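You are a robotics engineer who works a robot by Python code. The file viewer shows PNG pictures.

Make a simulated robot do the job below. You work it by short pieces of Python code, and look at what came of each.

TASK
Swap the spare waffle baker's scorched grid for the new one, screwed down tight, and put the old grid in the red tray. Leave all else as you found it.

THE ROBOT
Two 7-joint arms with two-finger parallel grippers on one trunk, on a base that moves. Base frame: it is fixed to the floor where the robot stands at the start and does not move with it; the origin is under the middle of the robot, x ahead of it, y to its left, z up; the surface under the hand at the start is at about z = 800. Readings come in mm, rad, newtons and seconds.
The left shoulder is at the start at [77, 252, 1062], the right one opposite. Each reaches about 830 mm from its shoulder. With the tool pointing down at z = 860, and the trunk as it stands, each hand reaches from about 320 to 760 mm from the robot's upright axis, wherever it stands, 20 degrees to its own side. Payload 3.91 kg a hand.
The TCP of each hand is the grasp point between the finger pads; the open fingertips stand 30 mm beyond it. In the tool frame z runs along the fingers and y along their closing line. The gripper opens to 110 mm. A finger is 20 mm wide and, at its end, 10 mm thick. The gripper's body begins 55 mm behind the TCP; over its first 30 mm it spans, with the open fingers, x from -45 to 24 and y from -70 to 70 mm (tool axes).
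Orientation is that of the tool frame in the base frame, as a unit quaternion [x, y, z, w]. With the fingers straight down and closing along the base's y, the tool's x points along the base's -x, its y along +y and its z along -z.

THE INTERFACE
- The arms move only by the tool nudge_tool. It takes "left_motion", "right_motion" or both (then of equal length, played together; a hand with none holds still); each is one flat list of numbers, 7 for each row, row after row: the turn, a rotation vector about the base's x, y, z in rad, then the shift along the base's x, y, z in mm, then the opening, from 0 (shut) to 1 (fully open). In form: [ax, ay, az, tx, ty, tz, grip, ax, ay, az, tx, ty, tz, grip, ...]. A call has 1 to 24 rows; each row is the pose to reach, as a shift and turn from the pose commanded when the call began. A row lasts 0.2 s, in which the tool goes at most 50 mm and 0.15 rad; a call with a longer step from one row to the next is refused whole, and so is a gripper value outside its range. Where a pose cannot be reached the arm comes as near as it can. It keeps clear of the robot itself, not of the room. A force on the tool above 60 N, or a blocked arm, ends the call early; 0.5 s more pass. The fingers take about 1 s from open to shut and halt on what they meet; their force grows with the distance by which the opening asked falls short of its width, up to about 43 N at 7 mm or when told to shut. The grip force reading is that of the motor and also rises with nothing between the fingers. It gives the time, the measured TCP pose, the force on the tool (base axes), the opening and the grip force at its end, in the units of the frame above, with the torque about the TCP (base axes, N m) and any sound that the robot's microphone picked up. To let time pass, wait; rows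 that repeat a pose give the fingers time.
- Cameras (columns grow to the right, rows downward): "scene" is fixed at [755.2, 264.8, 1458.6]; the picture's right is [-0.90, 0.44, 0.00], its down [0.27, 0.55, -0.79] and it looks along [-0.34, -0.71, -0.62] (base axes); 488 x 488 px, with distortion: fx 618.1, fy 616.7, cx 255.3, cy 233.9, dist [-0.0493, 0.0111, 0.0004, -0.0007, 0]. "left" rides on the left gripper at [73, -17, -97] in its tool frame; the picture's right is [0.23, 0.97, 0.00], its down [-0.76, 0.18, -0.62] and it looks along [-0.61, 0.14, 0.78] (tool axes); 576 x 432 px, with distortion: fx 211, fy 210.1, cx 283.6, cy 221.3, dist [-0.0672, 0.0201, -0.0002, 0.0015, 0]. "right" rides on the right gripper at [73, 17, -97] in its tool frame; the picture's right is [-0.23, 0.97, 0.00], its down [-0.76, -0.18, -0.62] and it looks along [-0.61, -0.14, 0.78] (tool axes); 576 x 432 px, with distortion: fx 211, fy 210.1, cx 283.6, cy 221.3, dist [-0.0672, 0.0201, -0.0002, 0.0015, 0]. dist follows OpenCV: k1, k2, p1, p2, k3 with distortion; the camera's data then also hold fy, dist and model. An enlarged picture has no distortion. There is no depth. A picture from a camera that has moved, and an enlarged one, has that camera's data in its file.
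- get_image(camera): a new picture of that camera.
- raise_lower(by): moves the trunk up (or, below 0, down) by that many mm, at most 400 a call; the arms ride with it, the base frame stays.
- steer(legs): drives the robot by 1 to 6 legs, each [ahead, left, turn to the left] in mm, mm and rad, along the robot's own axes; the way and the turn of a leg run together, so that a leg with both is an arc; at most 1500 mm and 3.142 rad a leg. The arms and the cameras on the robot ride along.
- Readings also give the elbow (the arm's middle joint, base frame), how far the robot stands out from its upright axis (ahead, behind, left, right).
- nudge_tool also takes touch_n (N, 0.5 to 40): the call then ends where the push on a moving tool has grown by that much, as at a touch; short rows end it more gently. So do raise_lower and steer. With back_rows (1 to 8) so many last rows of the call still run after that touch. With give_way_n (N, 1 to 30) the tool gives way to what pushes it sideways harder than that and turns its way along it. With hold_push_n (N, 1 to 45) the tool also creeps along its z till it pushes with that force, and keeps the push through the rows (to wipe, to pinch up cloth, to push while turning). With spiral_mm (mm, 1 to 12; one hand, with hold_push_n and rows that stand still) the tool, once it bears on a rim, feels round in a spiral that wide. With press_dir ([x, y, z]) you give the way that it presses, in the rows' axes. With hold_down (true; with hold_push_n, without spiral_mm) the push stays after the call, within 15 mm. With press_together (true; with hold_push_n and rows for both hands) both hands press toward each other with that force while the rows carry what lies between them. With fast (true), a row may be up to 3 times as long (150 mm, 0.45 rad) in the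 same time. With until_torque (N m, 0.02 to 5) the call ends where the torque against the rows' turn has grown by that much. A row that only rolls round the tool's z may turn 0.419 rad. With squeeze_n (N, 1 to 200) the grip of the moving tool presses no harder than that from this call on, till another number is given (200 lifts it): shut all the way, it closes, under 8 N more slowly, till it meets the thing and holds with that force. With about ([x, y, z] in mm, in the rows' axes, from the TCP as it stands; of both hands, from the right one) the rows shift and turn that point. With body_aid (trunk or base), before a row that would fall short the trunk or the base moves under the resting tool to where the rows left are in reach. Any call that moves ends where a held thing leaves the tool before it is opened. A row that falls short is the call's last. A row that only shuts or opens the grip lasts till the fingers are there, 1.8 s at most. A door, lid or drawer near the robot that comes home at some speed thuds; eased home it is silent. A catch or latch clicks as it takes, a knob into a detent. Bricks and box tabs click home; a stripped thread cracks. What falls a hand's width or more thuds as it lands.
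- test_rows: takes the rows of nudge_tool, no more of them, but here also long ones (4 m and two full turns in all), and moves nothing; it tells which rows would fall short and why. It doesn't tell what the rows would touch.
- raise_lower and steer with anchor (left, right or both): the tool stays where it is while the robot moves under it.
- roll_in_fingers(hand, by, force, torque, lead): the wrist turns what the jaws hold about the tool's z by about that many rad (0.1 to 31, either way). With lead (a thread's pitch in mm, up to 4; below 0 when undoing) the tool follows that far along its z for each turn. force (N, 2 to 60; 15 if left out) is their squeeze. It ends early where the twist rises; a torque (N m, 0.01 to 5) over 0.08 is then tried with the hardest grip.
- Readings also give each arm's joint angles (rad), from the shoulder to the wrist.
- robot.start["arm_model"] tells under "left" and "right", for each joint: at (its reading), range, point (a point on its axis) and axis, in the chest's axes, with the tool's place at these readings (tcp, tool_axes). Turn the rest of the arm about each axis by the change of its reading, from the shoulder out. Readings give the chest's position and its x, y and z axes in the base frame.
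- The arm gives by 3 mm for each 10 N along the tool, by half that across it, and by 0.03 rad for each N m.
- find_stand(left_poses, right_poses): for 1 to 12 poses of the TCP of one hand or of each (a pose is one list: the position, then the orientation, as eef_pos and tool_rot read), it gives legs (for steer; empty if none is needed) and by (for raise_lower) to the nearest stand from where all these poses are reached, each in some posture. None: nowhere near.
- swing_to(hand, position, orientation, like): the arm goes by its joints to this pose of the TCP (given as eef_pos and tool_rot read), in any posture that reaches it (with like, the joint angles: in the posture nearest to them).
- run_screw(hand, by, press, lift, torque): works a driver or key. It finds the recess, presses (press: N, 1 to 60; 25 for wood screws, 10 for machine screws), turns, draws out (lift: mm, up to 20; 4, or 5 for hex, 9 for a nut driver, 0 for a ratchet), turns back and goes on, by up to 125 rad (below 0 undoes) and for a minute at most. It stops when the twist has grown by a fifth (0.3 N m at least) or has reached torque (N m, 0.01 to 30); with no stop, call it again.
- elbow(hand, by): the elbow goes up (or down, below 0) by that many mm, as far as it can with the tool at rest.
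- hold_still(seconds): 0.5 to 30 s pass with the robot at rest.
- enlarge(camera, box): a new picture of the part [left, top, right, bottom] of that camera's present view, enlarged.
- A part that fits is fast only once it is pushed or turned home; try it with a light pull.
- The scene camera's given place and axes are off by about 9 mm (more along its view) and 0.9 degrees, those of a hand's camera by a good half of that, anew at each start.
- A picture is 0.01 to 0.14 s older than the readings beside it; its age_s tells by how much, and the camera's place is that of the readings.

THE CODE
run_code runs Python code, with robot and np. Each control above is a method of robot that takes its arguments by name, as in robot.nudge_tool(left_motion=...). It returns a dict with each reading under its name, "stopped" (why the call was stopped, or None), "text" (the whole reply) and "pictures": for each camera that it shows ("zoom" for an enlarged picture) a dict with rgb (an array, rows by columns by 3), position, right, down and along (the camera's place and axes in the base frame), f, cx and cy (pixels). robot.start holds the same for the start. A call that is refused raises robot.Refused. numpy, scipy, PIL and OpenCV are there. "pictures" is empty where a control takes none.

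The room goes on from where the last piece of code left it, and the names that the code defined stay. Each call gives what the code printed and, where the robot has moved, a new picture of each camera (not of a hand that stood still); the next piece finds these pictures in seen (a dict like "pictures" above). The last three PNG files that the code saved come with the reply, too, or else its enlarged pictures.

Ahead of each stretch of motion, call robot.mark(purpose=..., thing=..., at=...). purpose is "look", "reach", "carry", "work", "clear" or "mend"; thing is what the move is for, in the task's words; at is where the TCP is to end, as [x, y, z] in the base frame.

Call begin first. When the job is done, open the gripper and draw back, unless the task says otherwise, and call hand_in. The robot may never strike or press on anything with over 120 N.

Request:
begin()

```text
The code runs in /workdir/runs/start0.
t: 0.0
left_eef_pos: [431.3, -14.4, 1067.5]
left_tool_rot: [0.0, 1.0, 0.001, 0.0]
left_force: [0.9, 0.0, 0.1]
left_ft_torque: [0.0, 0.02, -0.02]
left_grip_width: 110.1
left_grip_force: 0.1
left_joint angles: [2.311, 0.124, -1.176, 1.621, 1.782, -1.97, 1.574]
left_elbow: [403.9, 267.6, 1129.9]
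right_eef_pos: [327.3, -413.7, 1101.2]
right_tool_rot: [-0.001, 1.0, -0.001, 0.001]
right_force: [0.3, -0.4, -0.9]
right_ft_torque: [0.0, 0.0, 0.02]
right_grip_width: 110.0
right_grip_force: 0.0
right_joint angles: [0.813, 1.941, 0.297, 2.079, 2.176, -1.841, 0.6]
right_elbow: [71.4, -558.6, 1193.7]
trunk travel left (down, up): [-325.0, 190.0]
robot x, y, heading: [-2.4, -3.1, 0.002]
stands out: [490.0, 312.0, 331.0, 637.0]
chest position: [59.9, 0.5, 1072.0]
chest axes: [[0.8455, 0.0, -0.534], [0.0, 1.0, 0.0], [0.534, 0.0, 0.8455]]
at 0 s; pictures: scene, right, left
```

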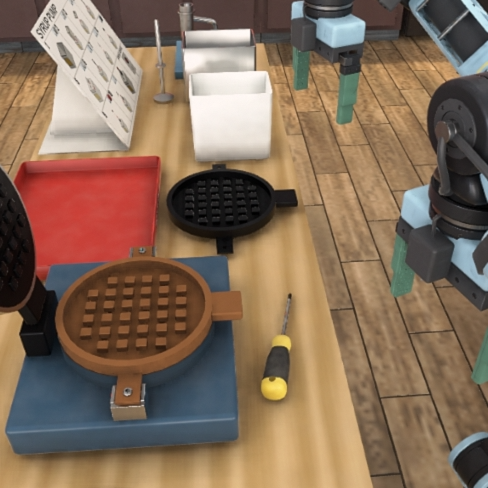

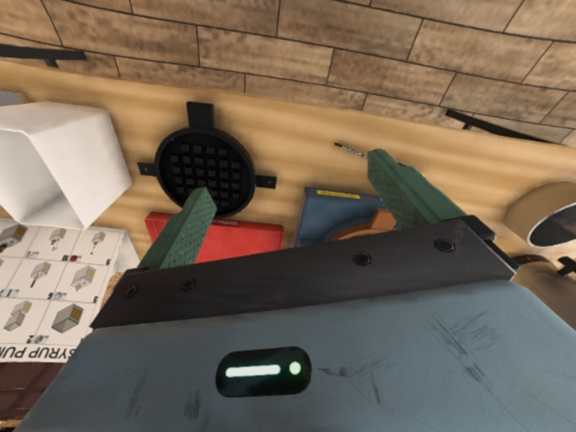

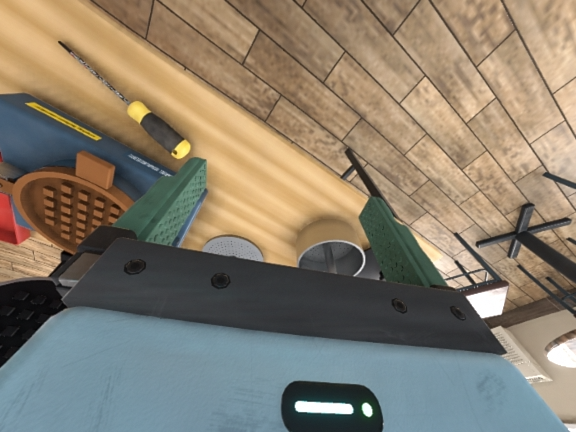

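```python
import numpy as np, cv2
from PIL import Image
print(robot.start.keys())
print(robot.start['arm_model'])
for k,p in robot.start['pictures'].items():
    print(k,{a:(b if a!='rgb' else b.shape) for a,b in p.items()})
def save(p,name,scale=1):
    im=Image.fromarray(np.asarray(p['rgb']).astype(np.uint8))
    if scale!=1: im=im.resize((int(im.width*scale),int(im.height*scale)),Image.LANCZOS)
    im.save(name)
z1=robot.enlarge(camera='scene',box=[0,220,260,480])['pictures']['zoom']
print({a:(b if a!='rgb' else b.shape) for a,b in z1.items()})
save(z1,'z1.png',2)
z2=robot.enlarge(camera='scene',box=[150,130,310,290])['pictures']['zoom']; save(z2,'z2.png',2)
z3=robot.enlarge(camera='scene',box=[210,280,340,410])['pictures']['zoom']; save(z3,'z3.png',2)
```

```text
dict_keys(['stopped', 'text', 't', 'left_eef_pos', 'left_tool_rot', 'left_force', 'left_ft_torque', 'left_grip_width', 'left_grip_force', 'left_joint angles', 'left_elbow', 'right_eef_pos', 'right_tool_rot', 'right_force', 'right_ft_torque', 'right_grip_width', 'right_grip_force', 'right_joint angles', 'right_elbow', 'trunk travel left (down, up)', 'robot x, y, heading', 'stands out', 'chest position', 'chest axes', 'pictures', 'arm_model'])
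{'left': {'at': [2.30994, 0.12444, -1.17635, 1.62071, 1.78216, -1.97065, 1.57429], 'range': [[-1.15192, 2.96706], [-0.40143, 2.56563], [-2.56563, 2.56563], [0.03491, 2.51327], [-2.86234, 2.86234], [-2.00713, 2.00713], [-3.00197, 3.00197]], 'point': [[20.0, 182.0, 0.0], [20.0, 252.0, 0.0], [93.2, 264.4, 66.7], [258.8, 265.8, 233.3], [259.8, 177.6, 286.1], [215.8, -14.8, 354.5], [245.2, -14.8, 308.0]], 'axis': [[0.0, -1.0, 0.0], [-0.6737, 0.0, 0.739], [-0.7333, -0.1241, -0.6685], [0.6572, -0.3814, -0.6501], [0.2106, 0.9211, -0.3274], [-0.8455, 0.0035, -0.534], [-0.534, 0.0, 0.8455]], 'slides': [False, False, False, False, False, False, False], 'tcp': [317.3, -14.8, 193.8], 'tool_axes': [[-0.8455, 0.0, -0.534], [0.0, 1.0, 0.0], [0.534, 0.0, -0.8455]]}, 'right': {'at': [0.81402, 1.9415, 0.29688, 2.07816, 2.17712, -1.84115, 0.60039], 'range': [[-1.15192, 2.96706], [-0.40143, 2.56563], [-2.56563, 2.56563], [0.03491, 2.51327], [-2.86234, 2.86234], [-2.00713, 2.00713], [-3.00197, 3.00197]], 'point': [[20.0, -182.0, 0.0], [20.0, -252.0, 0.0], [-6.3, -345.1, 24.8], [-53.9, -559.0, 109.3], [-2.2, -528.3, 192.6], [108.2, -414.3, 328.4], [137.7, -414.4, 282.0]], 'axis': [[0.0, -1.0, 0.0], [-0.6866, 0.0, -0.727], [-0.2634, -0.9321, 0.2488], [-0.8488, 0.3465, 0.3993], [0.5286, 0.5455, 0.6504], [0.4775, -0.8245, 0.3035], [0.5352, -0.001, -0.8447]], 'slides': [False, False, False, False, False, False, False], 'tcp': [209.9, -414.5, 167.9], 'tool_axes': [[-0.8447, -0.001, -0.5352], [-0.0003, 1.0, -0.0014], [0.5352, -0.001, -0.8447]]}}
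scene {'position': array([ 755.2,  264.8, 1458.6]), 'right': array([-0.8997,  0.4366,  0.    ]), 'down': array([ 0.2686,  0.5536, -0.7883]), 'along': array([-0.3441, -0.7092, -0.6153]), 'f': 618.1, 'cx': 255.3, 'cy': 233.9, 'fy': 616.7, 'dist': array([-0.0493,  0.0111,  0.0004, -0.0007,  0.    ]), 'model': 'radial', 'age_s': 0.033, 'rgb': (488, 488, 3)}
right {'position': array([ 254.6, -396.9, 1199.8]), 'right': array([ 0.2263,  0.9741, -0.    ]), 'down': array([ 0.7608, -0.1768,  0.6243]), 'along': array([ 0.6081, -0.1414, -0.7811]), 'f': 211.0, 'cx': 283.6, 'cy': 221.3, 'fy': 210.1, 'dist': array([-0.0672,  0.0201, -0.0002,  0.0015,  0.    ]), 'model': 'radial', 'age_s': 0.024, 'rgb': (432, 576, 3)}
left {'position': array([ 357.1,  -30.2, 1165.4]), 'right': array([-0.2261,  0.9741, -0.    ]), 'down': array([0.7617, 0.1768, 0.6233]), 'along': array([ 0.6072,  0.1409, -0.782 ]), 'f': 211.0, 'cx': 283.6, 'cy': 221.3, 'fy': 210.1, 'dist': array([-0.0672,  0.0201, -0.0002,  0.0015,  0.    ]), 'model': 'radial', 'age_s': 0.021, 'rgb': (432, 576, 3)}
{'position': array([ 755.2,  264.8, 1458.6]), 'right': array([-0.8997,  0.4366,  0.    ]), 'down': array([ 0.2686,  0.5536, -0.7883]), 'along': array([-0.3441, -0.7092, -0.6153]), 'f': 1141.2, 'cx': 478.5, 'cy': 25.9, 'age_s': 0.033, 'rgb': (488, 488, 3)}
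at 0 s; pictures: z1.png, z2.png, z3.png
```

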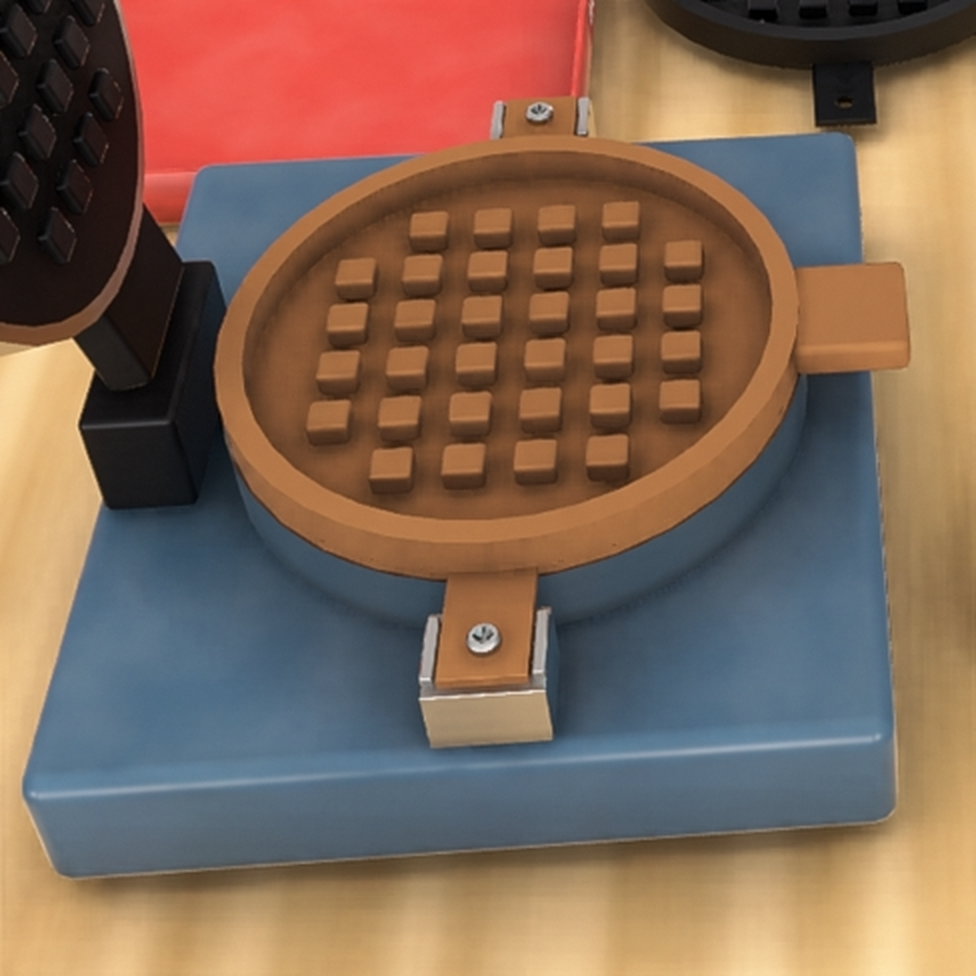

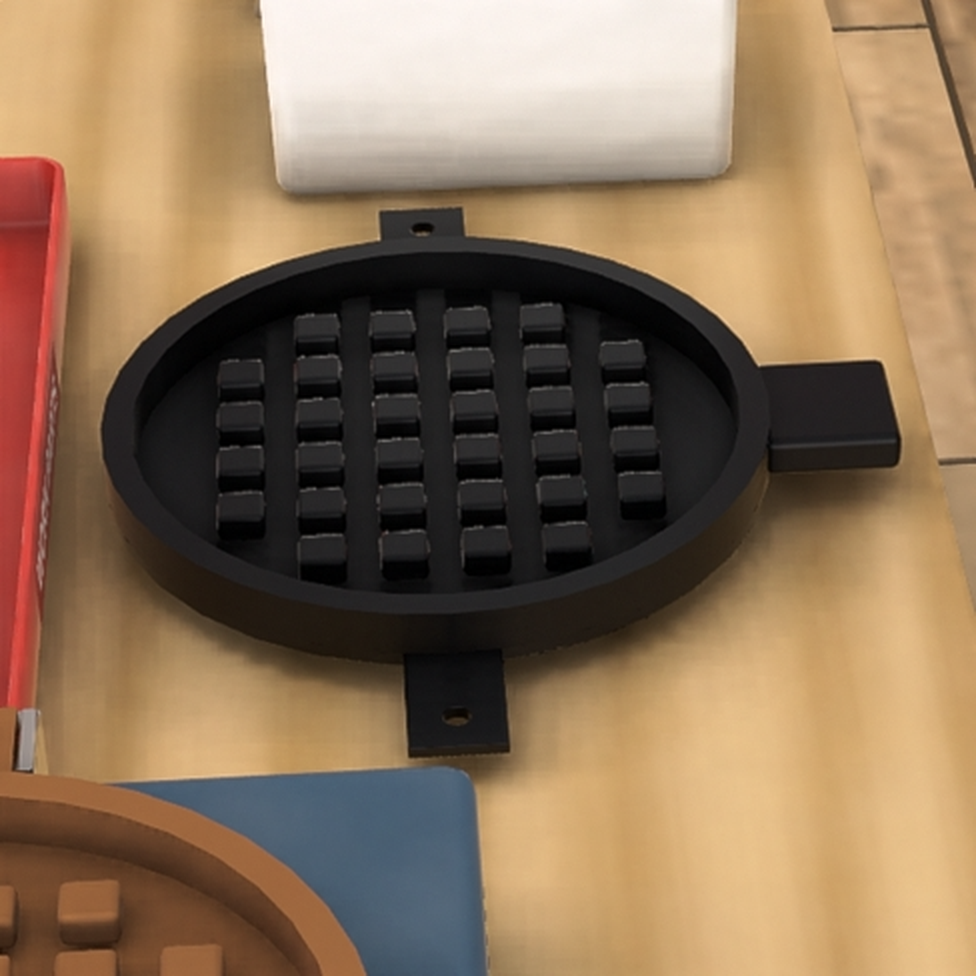

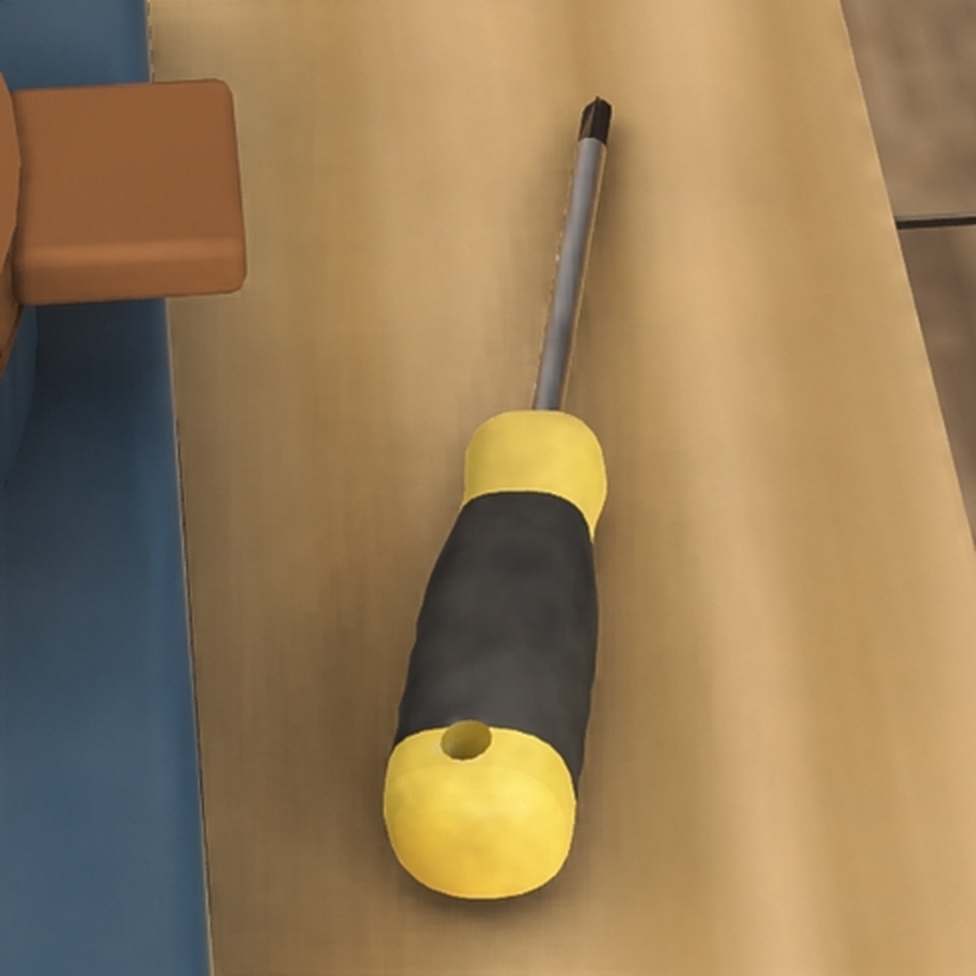

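```python
Z={}
def zoom(cam,box,name=None,scale=2):
    z=robot.enlarge(camera=cam,box=[int(b) for b in box])['pictures']['zoom']
    if name: save(z,name+'.png',scale); Z[name]=z
    return z
zoom('scene',[90,355,170,435],'sA')
zoom('scene',[105,215,185,295],'sB')
zoom('left',[0,30,240,210],'l1')
```

```text
at 0 s; pictures: sA.png, sB.png, l1.png
```

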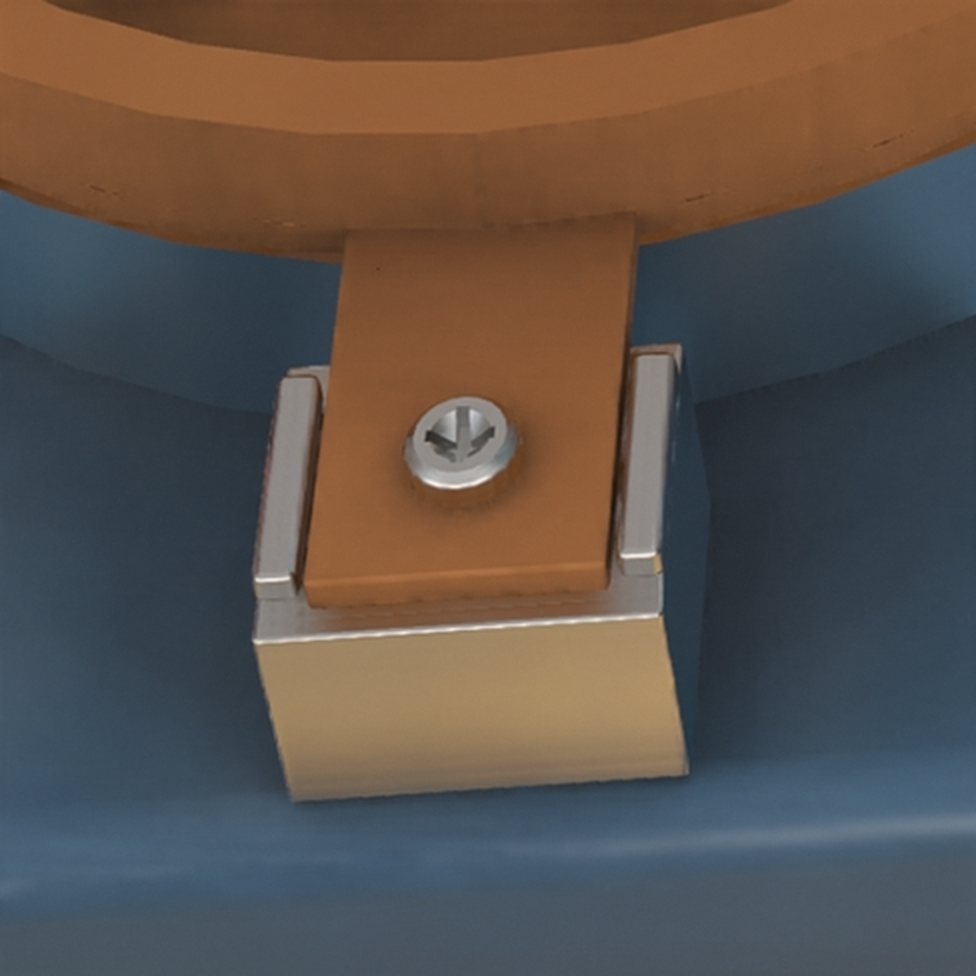

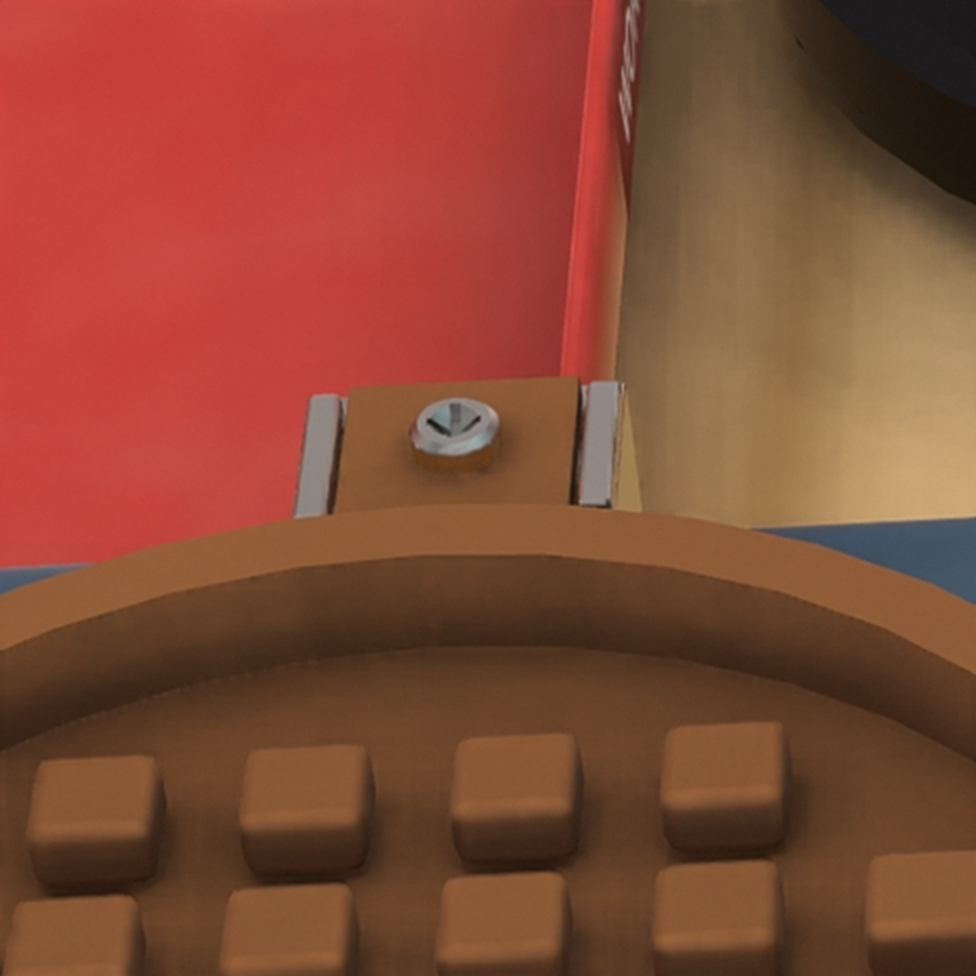

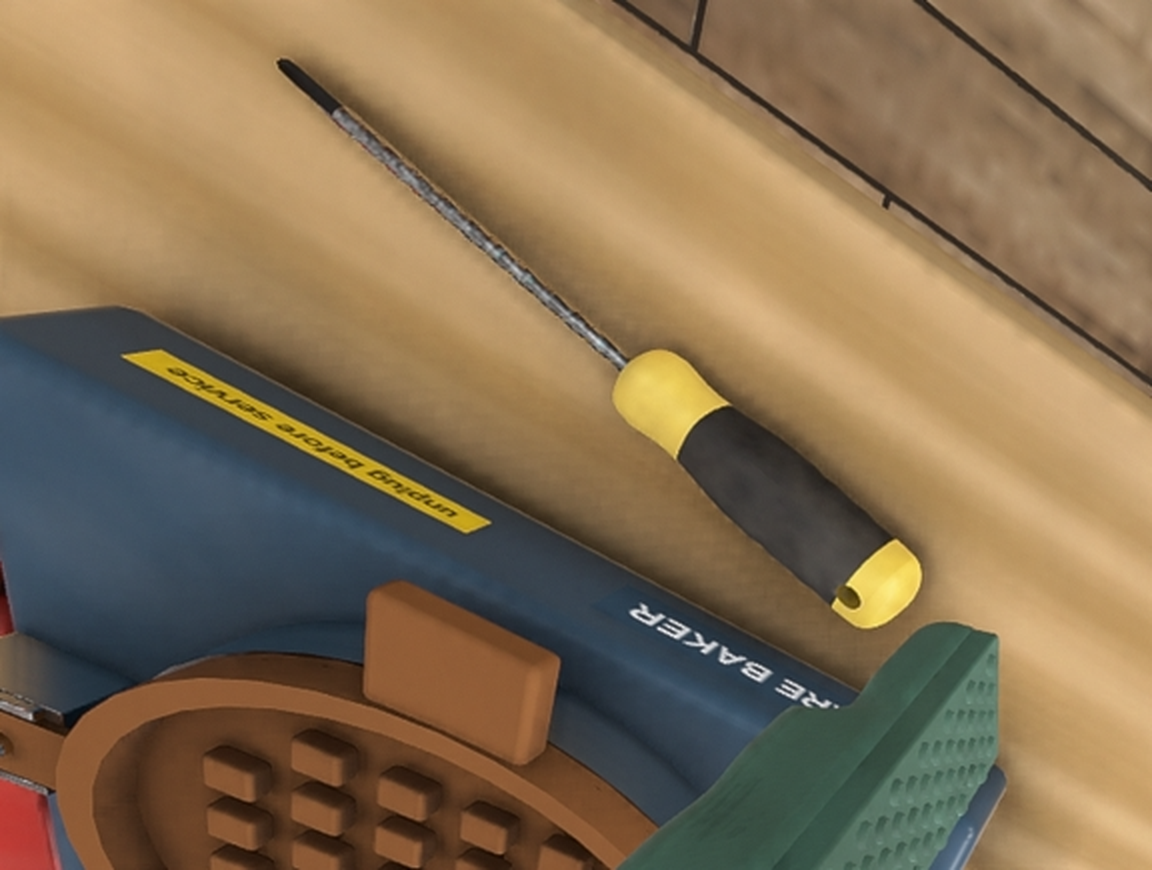

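```python
zoom('right',[280,130,420,235],'r1')
zoom('right',[120,90,320,240],'r2')
zoom('left',[170,180,410,360],'l2')
```

```text
at 0 s; pictures: r1.png, r2.png, l2.png
```

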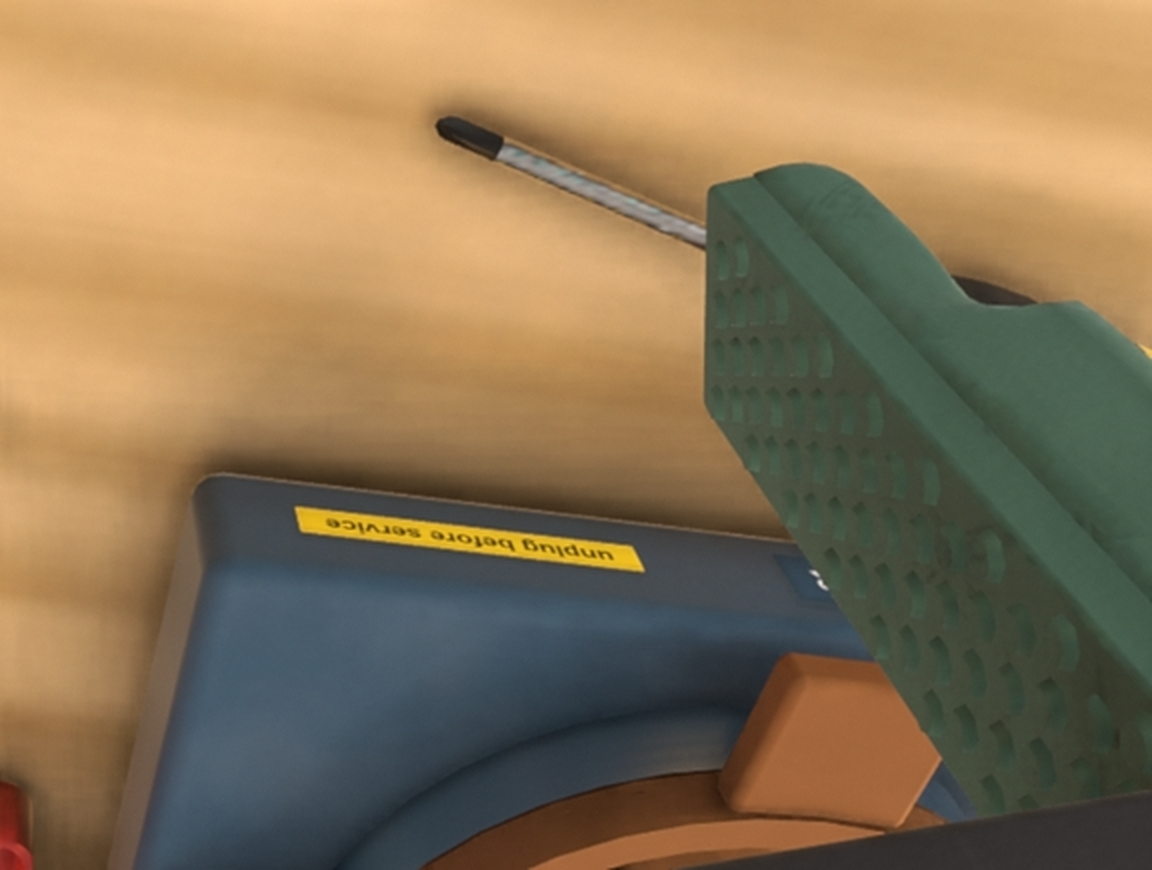

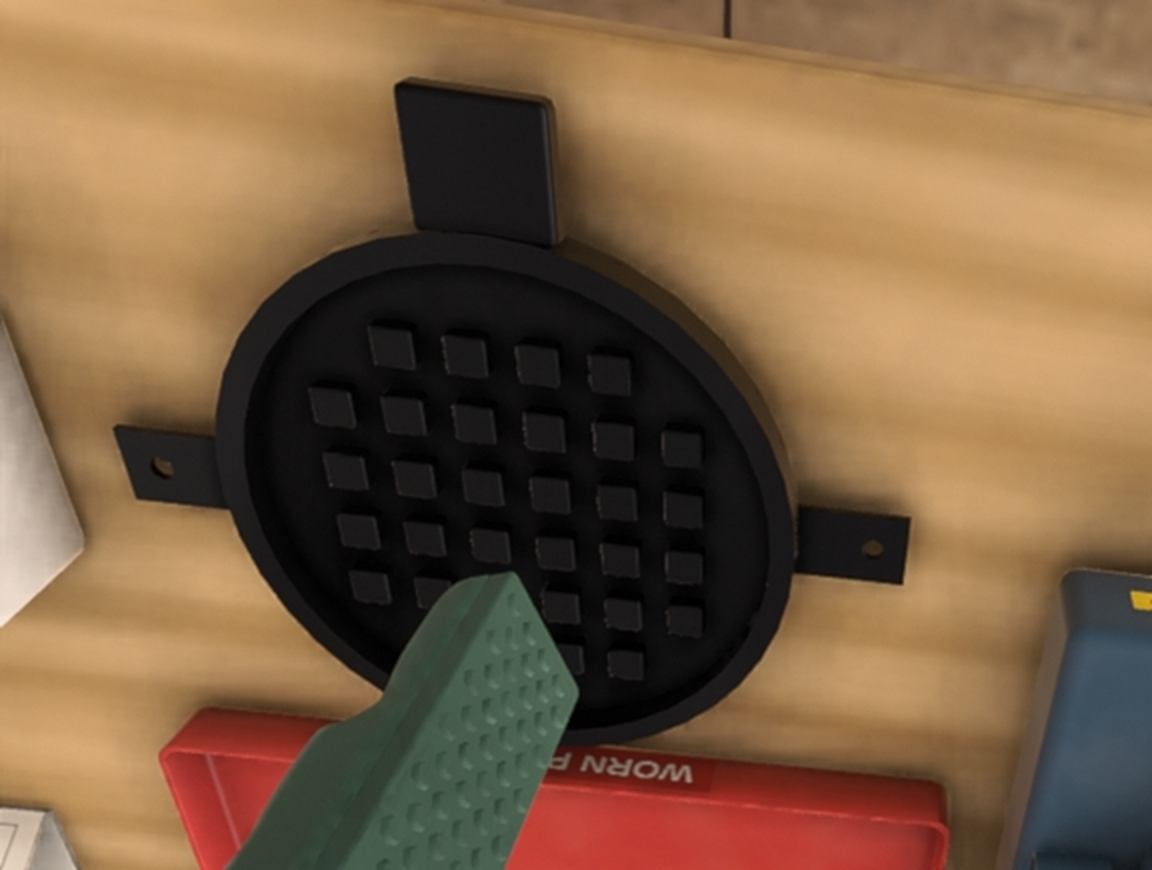

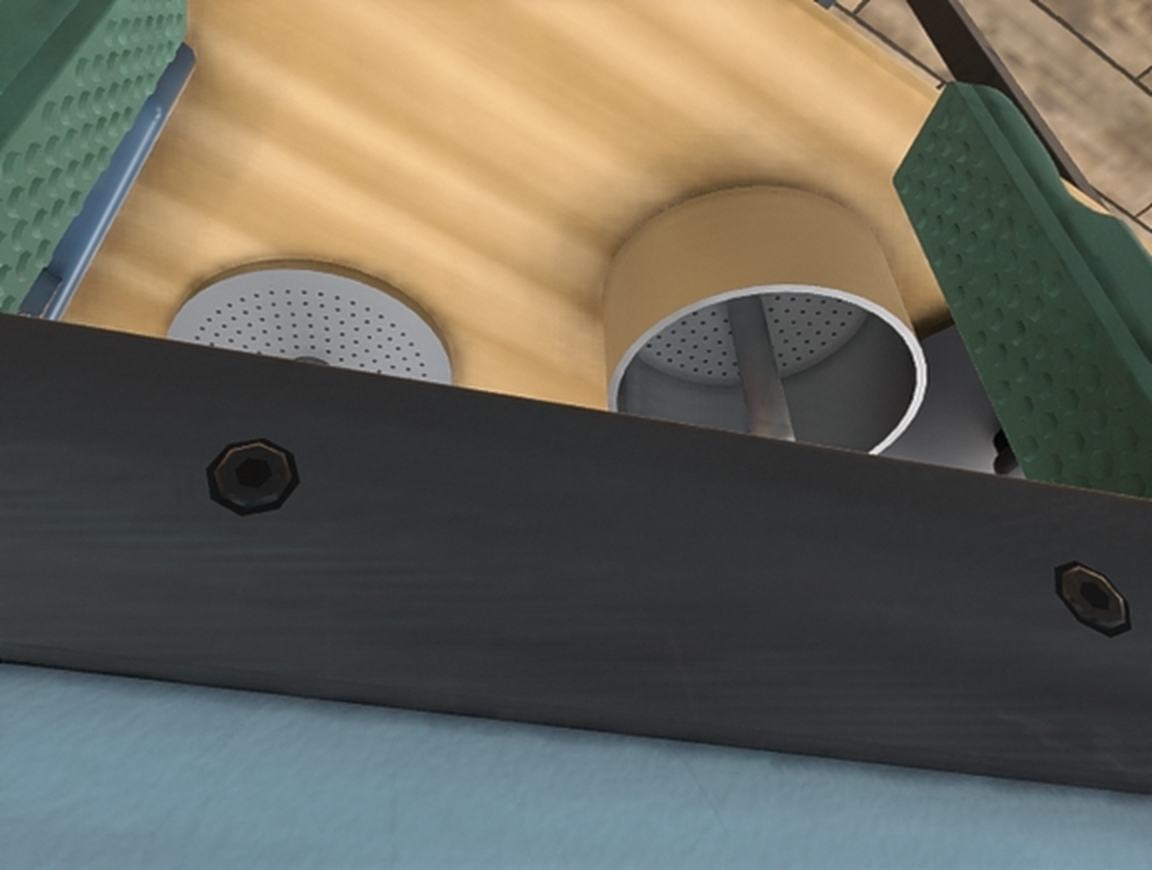

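```python
from scipy.spatial.transform import Rotation as Rot
np.set_printoptions(precision=2,suppress=True,linewidth=160)
def ray(p,u,v,scale=1):
    # (u,v) in a picture saved at `scale`
    u=(u+0.5)/scale-0.5; v=(v+0.5)/scale-0.5
    fy=p.get('fy',p['f'])
    if 'dist' in p and p['dist'] is not None:
        K=np.array([[p['f'],0,p['cx']],[0,fy,p['cy']],[0,0,1.]])
        x,y=cv2.undistortPointsIter(np.array([[[u,v]]],float),K,np.array(p['dist'],float),None,None,(3,100,1e-10))[0,0]
    else:
        x=(u-p['cx'])/p['f']; y=(v-p['cy'])/fy
    d=x*np.array(p['right'])+y*np.array(p['down'])+np.array(p['along'])
    return np.array(p['position'],float),d/np.linalg.norm(d)
def onz(r,z):
    o,d=r; return o+d*(z-o[2])/d[2]
def tri(*rs):
    A=np.zeros((3,3));b=np.zeros(3)
    for o,d in rs:
        M=np.eye(3)-np.outer(d,d);A+=M;b+=M@o
    X=np.linalg.solve(A,b)
    return X,[round(float(np.linalg.norm(np.cross(X-o,d))),2) for o,d in rs]
def proj(p,X,scale=1):
    X=np.array(X,float)-p['position']
    x=X@p['right']/(X@p['along']);y=X@p['down']/(X@p['along'])
    if 'dist' in p and p['dist'] is not None:
        k1,k2,p1,p2,k3=p['dist'];r2=x*x+y*y;g=1+k1*r2+k2*r2**2+k3*r2**3
        x,y=x*g+2*p1*x*y+p2*(r2+2*x*x),y*g+p1*(r2+2*y*y)+2*p2*x*y
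    u=x*p['f']+p['cx'];v=y*p.get('fy',p['f'])+p['cy']
    return np.array([(u+0.5)*scale-0.5,(v+0.5)*scale-0.5])
Z['z1']=z1;Z['z2']=z2;Z['z3']=z3
R=lambda n,u,v:ray(Z[n],u,v,2)
print('tip',tri(R('z3',598,98),R('l1',279,61),R('r1',436,124)), tri(R('l1',279,61),R('r1',436,124)))
print('tip black end',tri(R('z3',593,141),R('l1',338,112),R('r1',499,149)),tri(R('l1',338,112),R('r1',499,149)))
print('hang hole',tri(R('z3',466,739),R('l1',849,597)))
print('new hole near',tri(R('z2',457,716),R('r2',873,548)))
print('new hole far',tri(R('z2',422,229),R('r2',162,466)))
print('old handle corner',tri(R('z3',229,81),R('l1',372,592),R('r1',785,665)))
print('screwB',tri(R('sB',455,420),R('l1',0,745)))
zoom('scene',[0,140,200,400],'sL')
zoom('scene',[0,0,300,240],'sT')
zoom('left',[0,150,160,400],'l3')
```

```text
tip (array([ 403.62, -334.75,  800.89]), [1.55, 0.4, 1.41]) (array([ 403.13, -334.07,  800.76]), [0.66, 0.66])
tip black end (array([ 411.94, -321.27,  803.44]), [1.85, 0.65, 1.53]) (array([ 411.47, -320.49,  803.01]), [0.67, 0.67])
hang hole (array([ 515.68, -177.99,  830.92]), [1.37, 1.37])
new hole near (array([ 452.71, -472.75,  808.41]), [1.16, 1.16])
new hole far (array([ 362.01, -712.06,  807.57]), [0.65, 0.65])
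old handle corner (array([ 511.  , -282.09,  893.72]), [1.47, 3.49, 4.35])
screwB (array([ 601.27, -427.04,  890.21]), [1.22, 1.22])
at 0 s; pictures: sL.png, sT.png, l3.png
```

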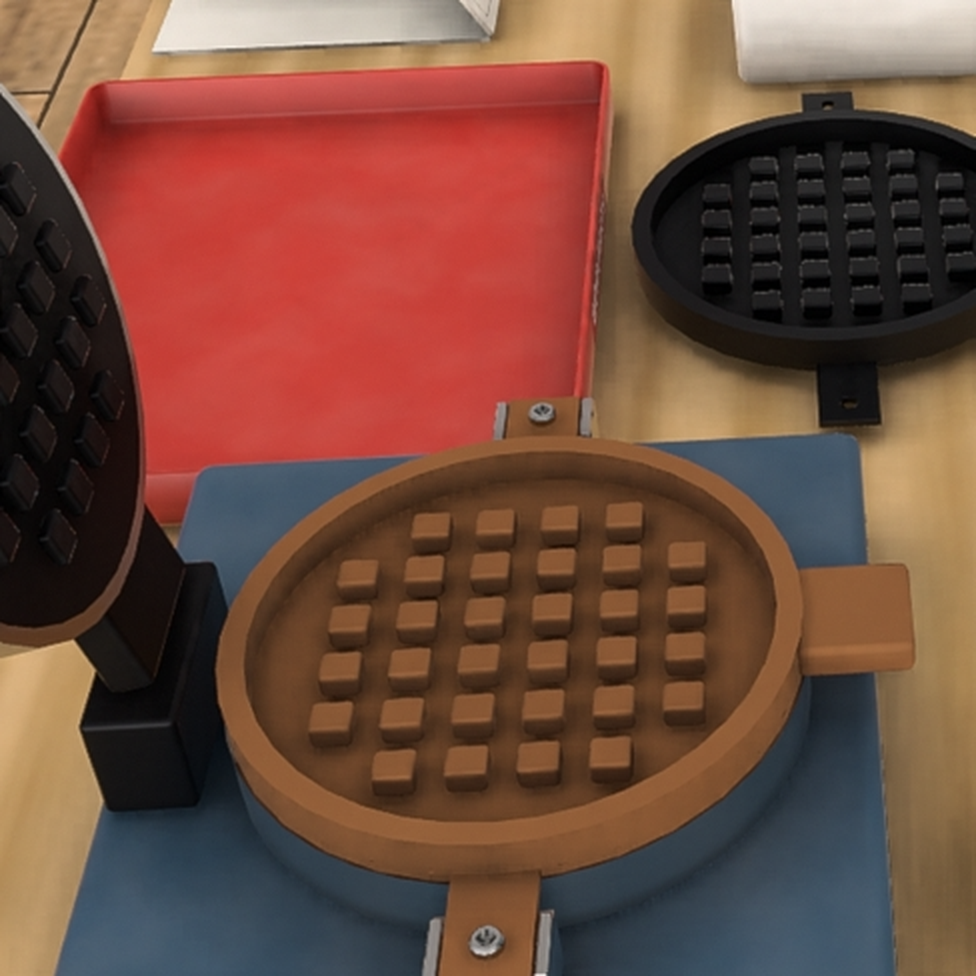

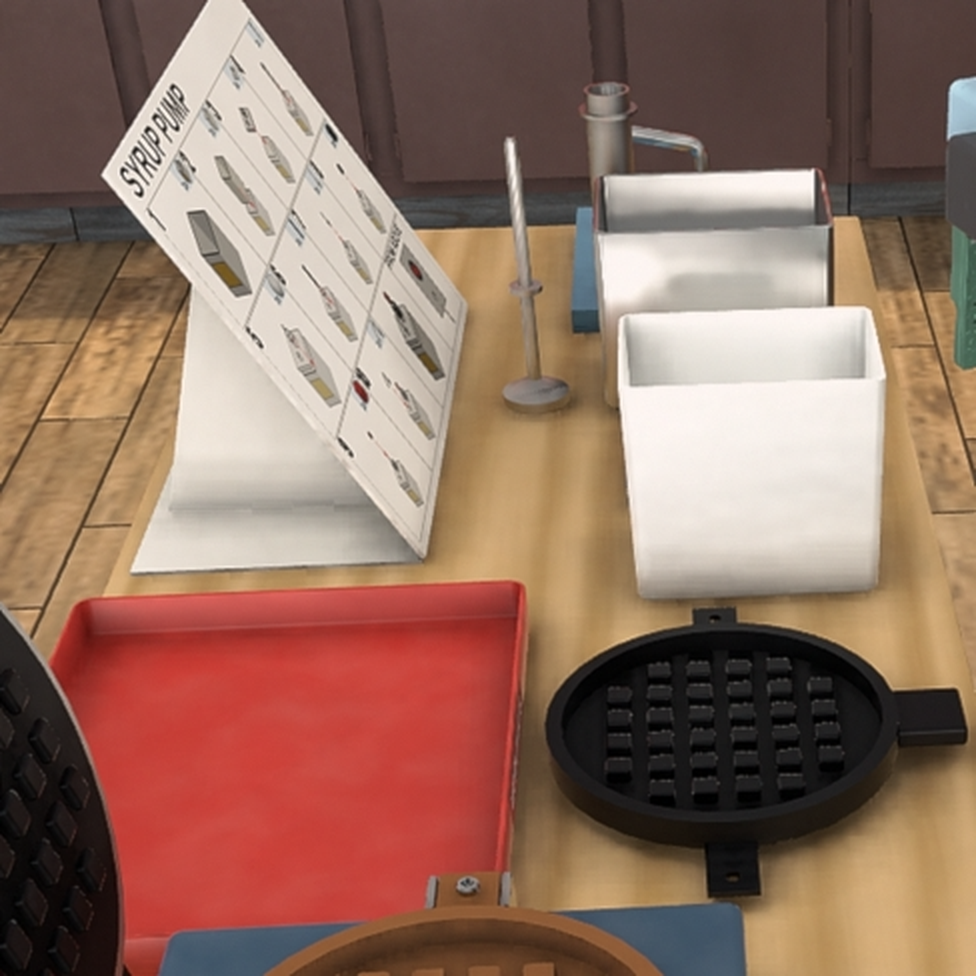

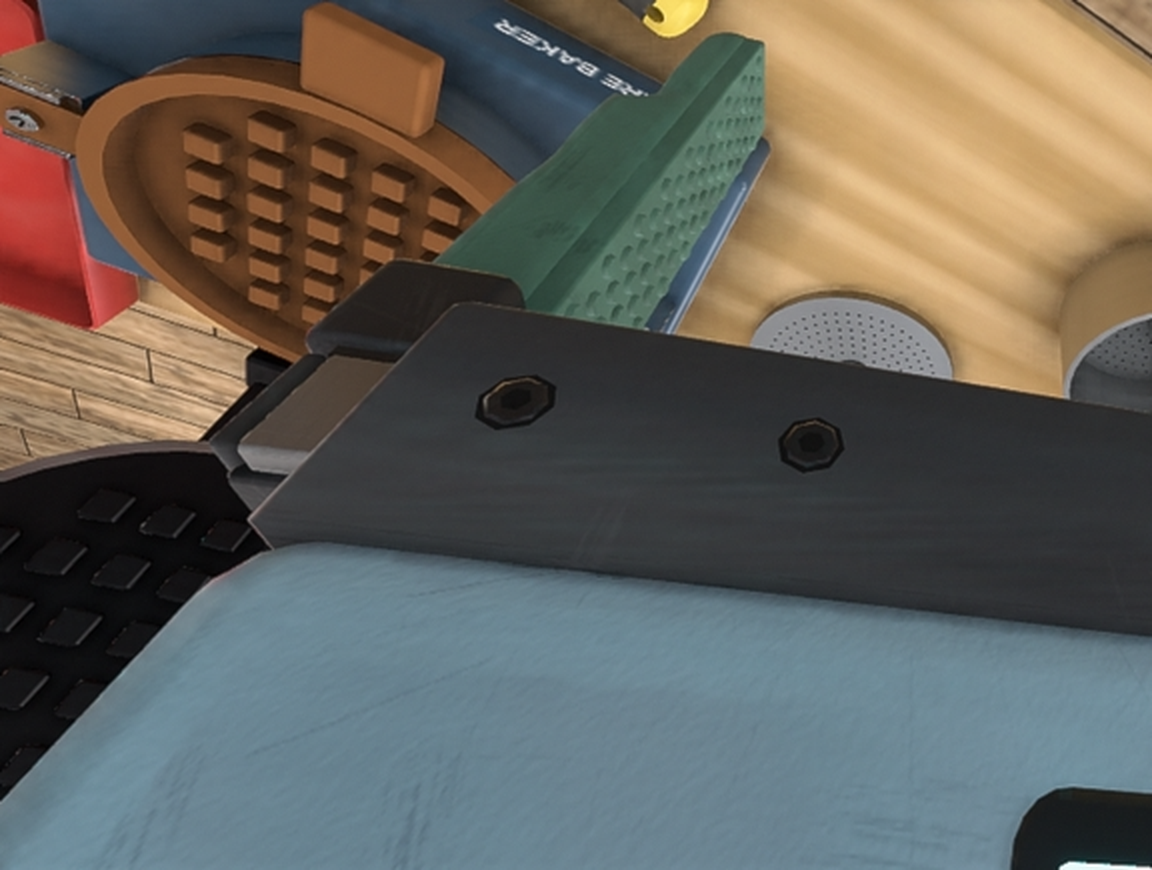

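```python
S0=robot.start['pictures']['scene'];L0=robot.start['pictures']['left'];R0=robot.start['pictures']['right']
print('screwB',tri(R('sB',455,420),R('l3',19,121)))
for z in (880,885,890):
    a=onz(R('sA',462,433),z);b=onz(R('sB',455,420),z);print(z,a,b,np.linalg.norm(a-b),np.degrees(np.arctan2(*(a-b)[[1,0]])))
print('table edge')
e1=onz(ray(S0,371,480),800);e2=onz(ray(S0,265,46),800);print(e1,e2,np.degrees(np.arctan2(*(e1-e2)[[1,0]])))
for n,uv in (('l1',(600,0)),('l1',(1150,400)),('r2',(520,8)),('r2',(1150,103))): print(onz(R(n,*uv),800))
print('tray top corners', [onz(R('sL',*uv),825) for uv in [(95,84),(607,63),(585,440)]])
print('tray',tri(R('sL',606,64),R('r2',162,754)))
print('tray near',onz(R('r2',946,826),825),onz(R('l3',95,327),825))
print('baker base top',[onz(R('z1',*uv),845) for uv in [(197,168),(853,134),(893,737),(24,793)]])
print('baker base bottom',[onz(R('z1',*uv),800) for uv in [(895,820),(60,878)]], onz(R('l1',125,306),800), onz(R('r1',208,473),800))
print('new handle corners',tri(R('z2',884,361),R('r2',396,86)),tri(R('z2',900,435),R('r2',547,103)))
print('old handle corners',tri(R('z3',233,80),R('l1',368,596),R('r1',783,668)),tri(R('z3',245,240),R('l1',548,672)))
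print('old handle corners inner',tri(R('z3',12,90),R('l1',363,695),R('r1',728,812)),tri(R('z3',20,250),R('l1',528,765),R('r1',895,828)))
# rectified top view
def topview(p,z,x0,x1,y0,y1,s=1.0):
    xs=np.arange(x1,x0,-1/s);ys=np.arange(y1,y0,-1/s)
    X,Y=np.meshgrid(xs,ys,indexing='ij')
    P=np.stack([X,Y,np.full_like(X,z)],-1).reshape(-1,3)
    uv=proj(p,P)
    return cv2.remap(np.asarray(p['rgb']).astype(np.uint8),uv[0].reshape(X.shape).astype(np.float32),uv[1].reshape(X.shape).astype(np.float32),cv2.INTER_CUBIC)
Image.fromarray(topview(S0,800,0,1000,-1100,200,0.9)).save('top.png')
```

```text
screwB (array([ 600.7 , -429.8 ,  890.45]), [0.73, 0.73])
880 [ 692.23 -201.79  880.  ] [ 598.1  -441.42  880.  ] 257.4518546433325 68.55562531923094
885 [ 692.77 -197.76  885.  ] [ 599.46 -435.32  885.  ] 255.22707193815336 68.55562531923097
890 [ 693.32 -193.72  890.  ] [ 600.82 -429.21  890.  ] 253.00228923297408 68.55562531923094
table edge
[468.5  -20.25 800.  ] [  -20.82 -1270.7    800.  ] 68.6289877221324
[ 369.25 -241.84  800.  ]
[434.34 -82.39 800.  ]
[ 263.88 -526.96  800.  ]
[ 329.6  -351.42  800.  ]
tray top corners [array([ 712.65, -873.19,  825.  ]), array([ 462.12, -775.54,  825.  ]), array([ 572.85, -481.25,  825.  ])]
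tray (array([ 464.58, -772.79,  828.64]), [2.2, 2.2])
tray near [ 580.18 -473.63  825.  ] [ 835.65 -579.88  825.  ]
baker base top [array([ 726.45, -509.26,  845.  ]), array([ 475.54, -411.59,  845.  ]), array([ 583.68, -135.34,  845.  ]), array([ 833.42, -233.98,  845.  ])]
baker base bottom [array([ 583.81, -135.36,  800.  ]), array([ 833.35, -232.99,  800.  ])] [ 482.65 -411.56  800.  ] [ 481.77 -400.74  800.  ]
new handle corners (array([ 272.16, -563.36,  818.88]), [0.85, 0.85]) (array([ 286.95, -523.8 ,  819.94]), [0.67, 0.67])
old handle corners (array([ 511.13, -282.22,  894.57]), [0.76, 4.27, 4.32]) (array([ 527.76, -239.02,  899.38]), [2.04, 2.04])
old handle corners inner (array([ 547.42, -294.75,  896.79]), [0.91, 1.62, 2.42]) (array([ 562.33, -255.04,  897.  ]), [2.51, 2.48, 2.9])
at 0 s; pictures: top.png
```

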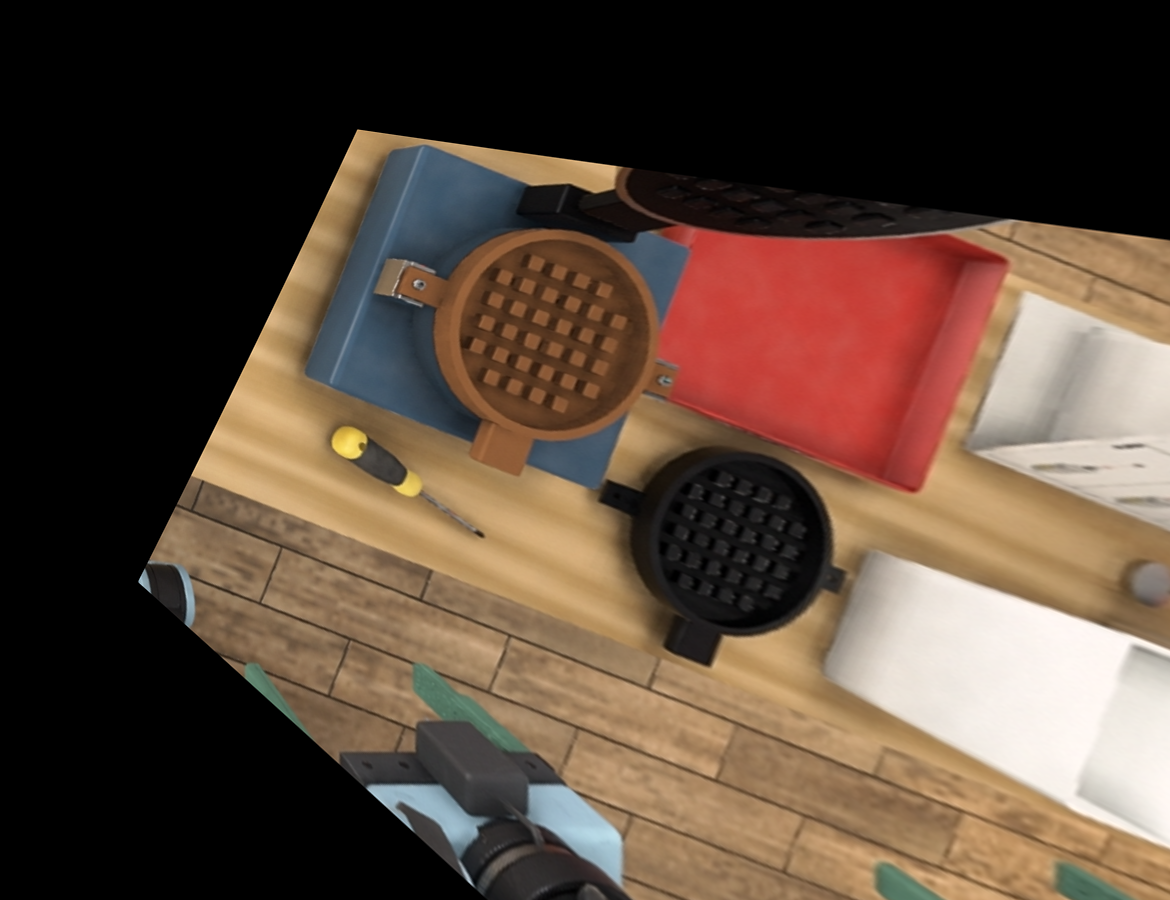

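```python
TH=np.radians(-21.4)
U=np.array([np.cos(TH),np.sin(TH),0]);V=np.array([-np.sin(TH),np.cos(TH),0]);W=np.array([0,0,1.])
MT=np.stack([U,V,W],1)
def T(p): return np.array(p)@MT      # base -> table coords
def B(p): return MT@np.array(p,float) # table -> base
for nm,p,uvs in (('R',R0,[(0,47),(86,55),(53,66),(448,112),(462,128),(552,141)]),('L',L0,[(348,150),(380,197),(343,177)])):
    for uv in uvs: print(nm,uv,T(onz(ray(p,*uv),0)),T(onz(ray(p,*uv),760)))
for uv in [(0,0),(150,0),(288,0),(430,0),(575,0)]:
    print(uv,[onz(ray(L0,*uv),z) for z in (0,300,780)],[onz(ray(R0,*uv),z) for z in (0,300,780)])
def Rdown(yaw):  # tool down, yaw about base z from the default
    return Rot.from_euler('z',yaw)*Rot.from_quat([0,1,0,0])
def pose(p,r): return [float(x) for x in p]+[float(x) for x in r.as_quat()]
Lp=[pose(B([716,70,1075]),Rdown(TH)),pose(B([716,-183,1075]),Rdown(TH))]
Rp=[pose(B([716,70,915]),Rdown(TH+1.57)),pose(B([716,-183,915]),Rdown(TH+1.57)),pose(B([525,-45,835]),Rdown(TH+1.3)),pose(B([600,-56,910]),Rdown(TH)),pose(B([750,-392,840]),Rdown(TH)),pose(B([478,-403,835]),Rdown(TH))]
print(robot.find_stand(left_poses=Lp,right_poses=Rp)['text'])
print(robot.find_stand(left_poses=Lp)['text'])
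print(robot.find_stand(right_poses=Rp)['text'])
save(R0,'R0.png',2);save(L0,'L0.png',2);save(S0,'S0.png',2)
```

```text
R (0, 47) [  522.22 -1544.74     0.  ] [ 433.31 -741.47  760.  ]
R (86, 55) [  485.21 -1188.05     0.  ] [ 419.75 -610.72  760.  ]
R (53, 66) [  552.03 -1361.66     0.  ] [ 444.24 -674.36  760.  ]
R (448, 112) [467.59 615.52   0.  ] [413.29  50.39 760.  ]
R (462, 128) [528.71 744.45   0.  ] [435.69  97.65 760.  ]
R (552, 141) [ 513.88 1312.83    0.  ] [430.26 306.   760.  ]
L (348, 150) [481.23 634.74   0.  ] [391.41 287.44 760.  ]
L (380, 197) [ 584.35 1032.02    0.  ] [427.28 425.64 760.  ]
L (343, 177) [619.65 729.75   0.  ] [439.56 320.49 760.  ]
(0, 0) [array([  436.9 , -1146.82,     0.  ]), array([ 416.36, -859.37,  300.  ]), array([ 383.49, -399.47,  780.  ])] [array([ -176.64, -1465.35,     0.  ]), array([  -68.81, -1198.19,   300.  ]), array([ 103.71, -770.74,  780.  ])]
(150, 0) [array([ 285.03, -592.89,    0.  ]), array([ 303.58, -448.04,  300.  ]), array([ 333.27, -216.28,  780.  ])] [array([ -65.69, -884.56,    0.  ]), array([  14.4 , -762.62,  300.  ]), array([ 142.53, -567.53,  780.  ])]
(288, 0) [array([164.79, -58.61,   0.  ]), array([214.29, -51.29, 300.  ]), array([293.5 , -39.59, 780.  ])] [array([  65.56, -336.3 ,    0.  ]), array([ 112.83, -351.45,  300.  ]), array([ 188.46, -375.7 ,  780.  ])]
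(430, 0) [array([ 37.09, 487.58,   0.  ]), array([119.47, 354.29, 300.  ]), array([251.27, 141.03, 780.  ])] [array([195.33, 226.35,   0.  ]), array([210.15,  70.51, 300.  ]), array([ 233.86, -178.83,  780.  ])]
(575, 0) [array([ -61.4 , 1025.15,    0.  ]), array([ 46.33, 753.48, 300.  ]), array([218.7 , 318.81, 780.  ])] [array([348.17, 767.81,   0.  ]), array([324.77, 476.59, 300.  ]), array([287.34,  10.62, 780.  ])]
legs: [[375.0, 0.0, 0.0], [0.0, 0.0, -1.047]]
by: 100.0
legs: [[225.0, -300.0, 0.0]]
by: 100.0
legs: [[75.0, -75.0, 0.0], [0.0, 0.0, 0.262]]
by: 0.0
at 0 s; pictures: scene, R0.png, L0.png, S0.png
```

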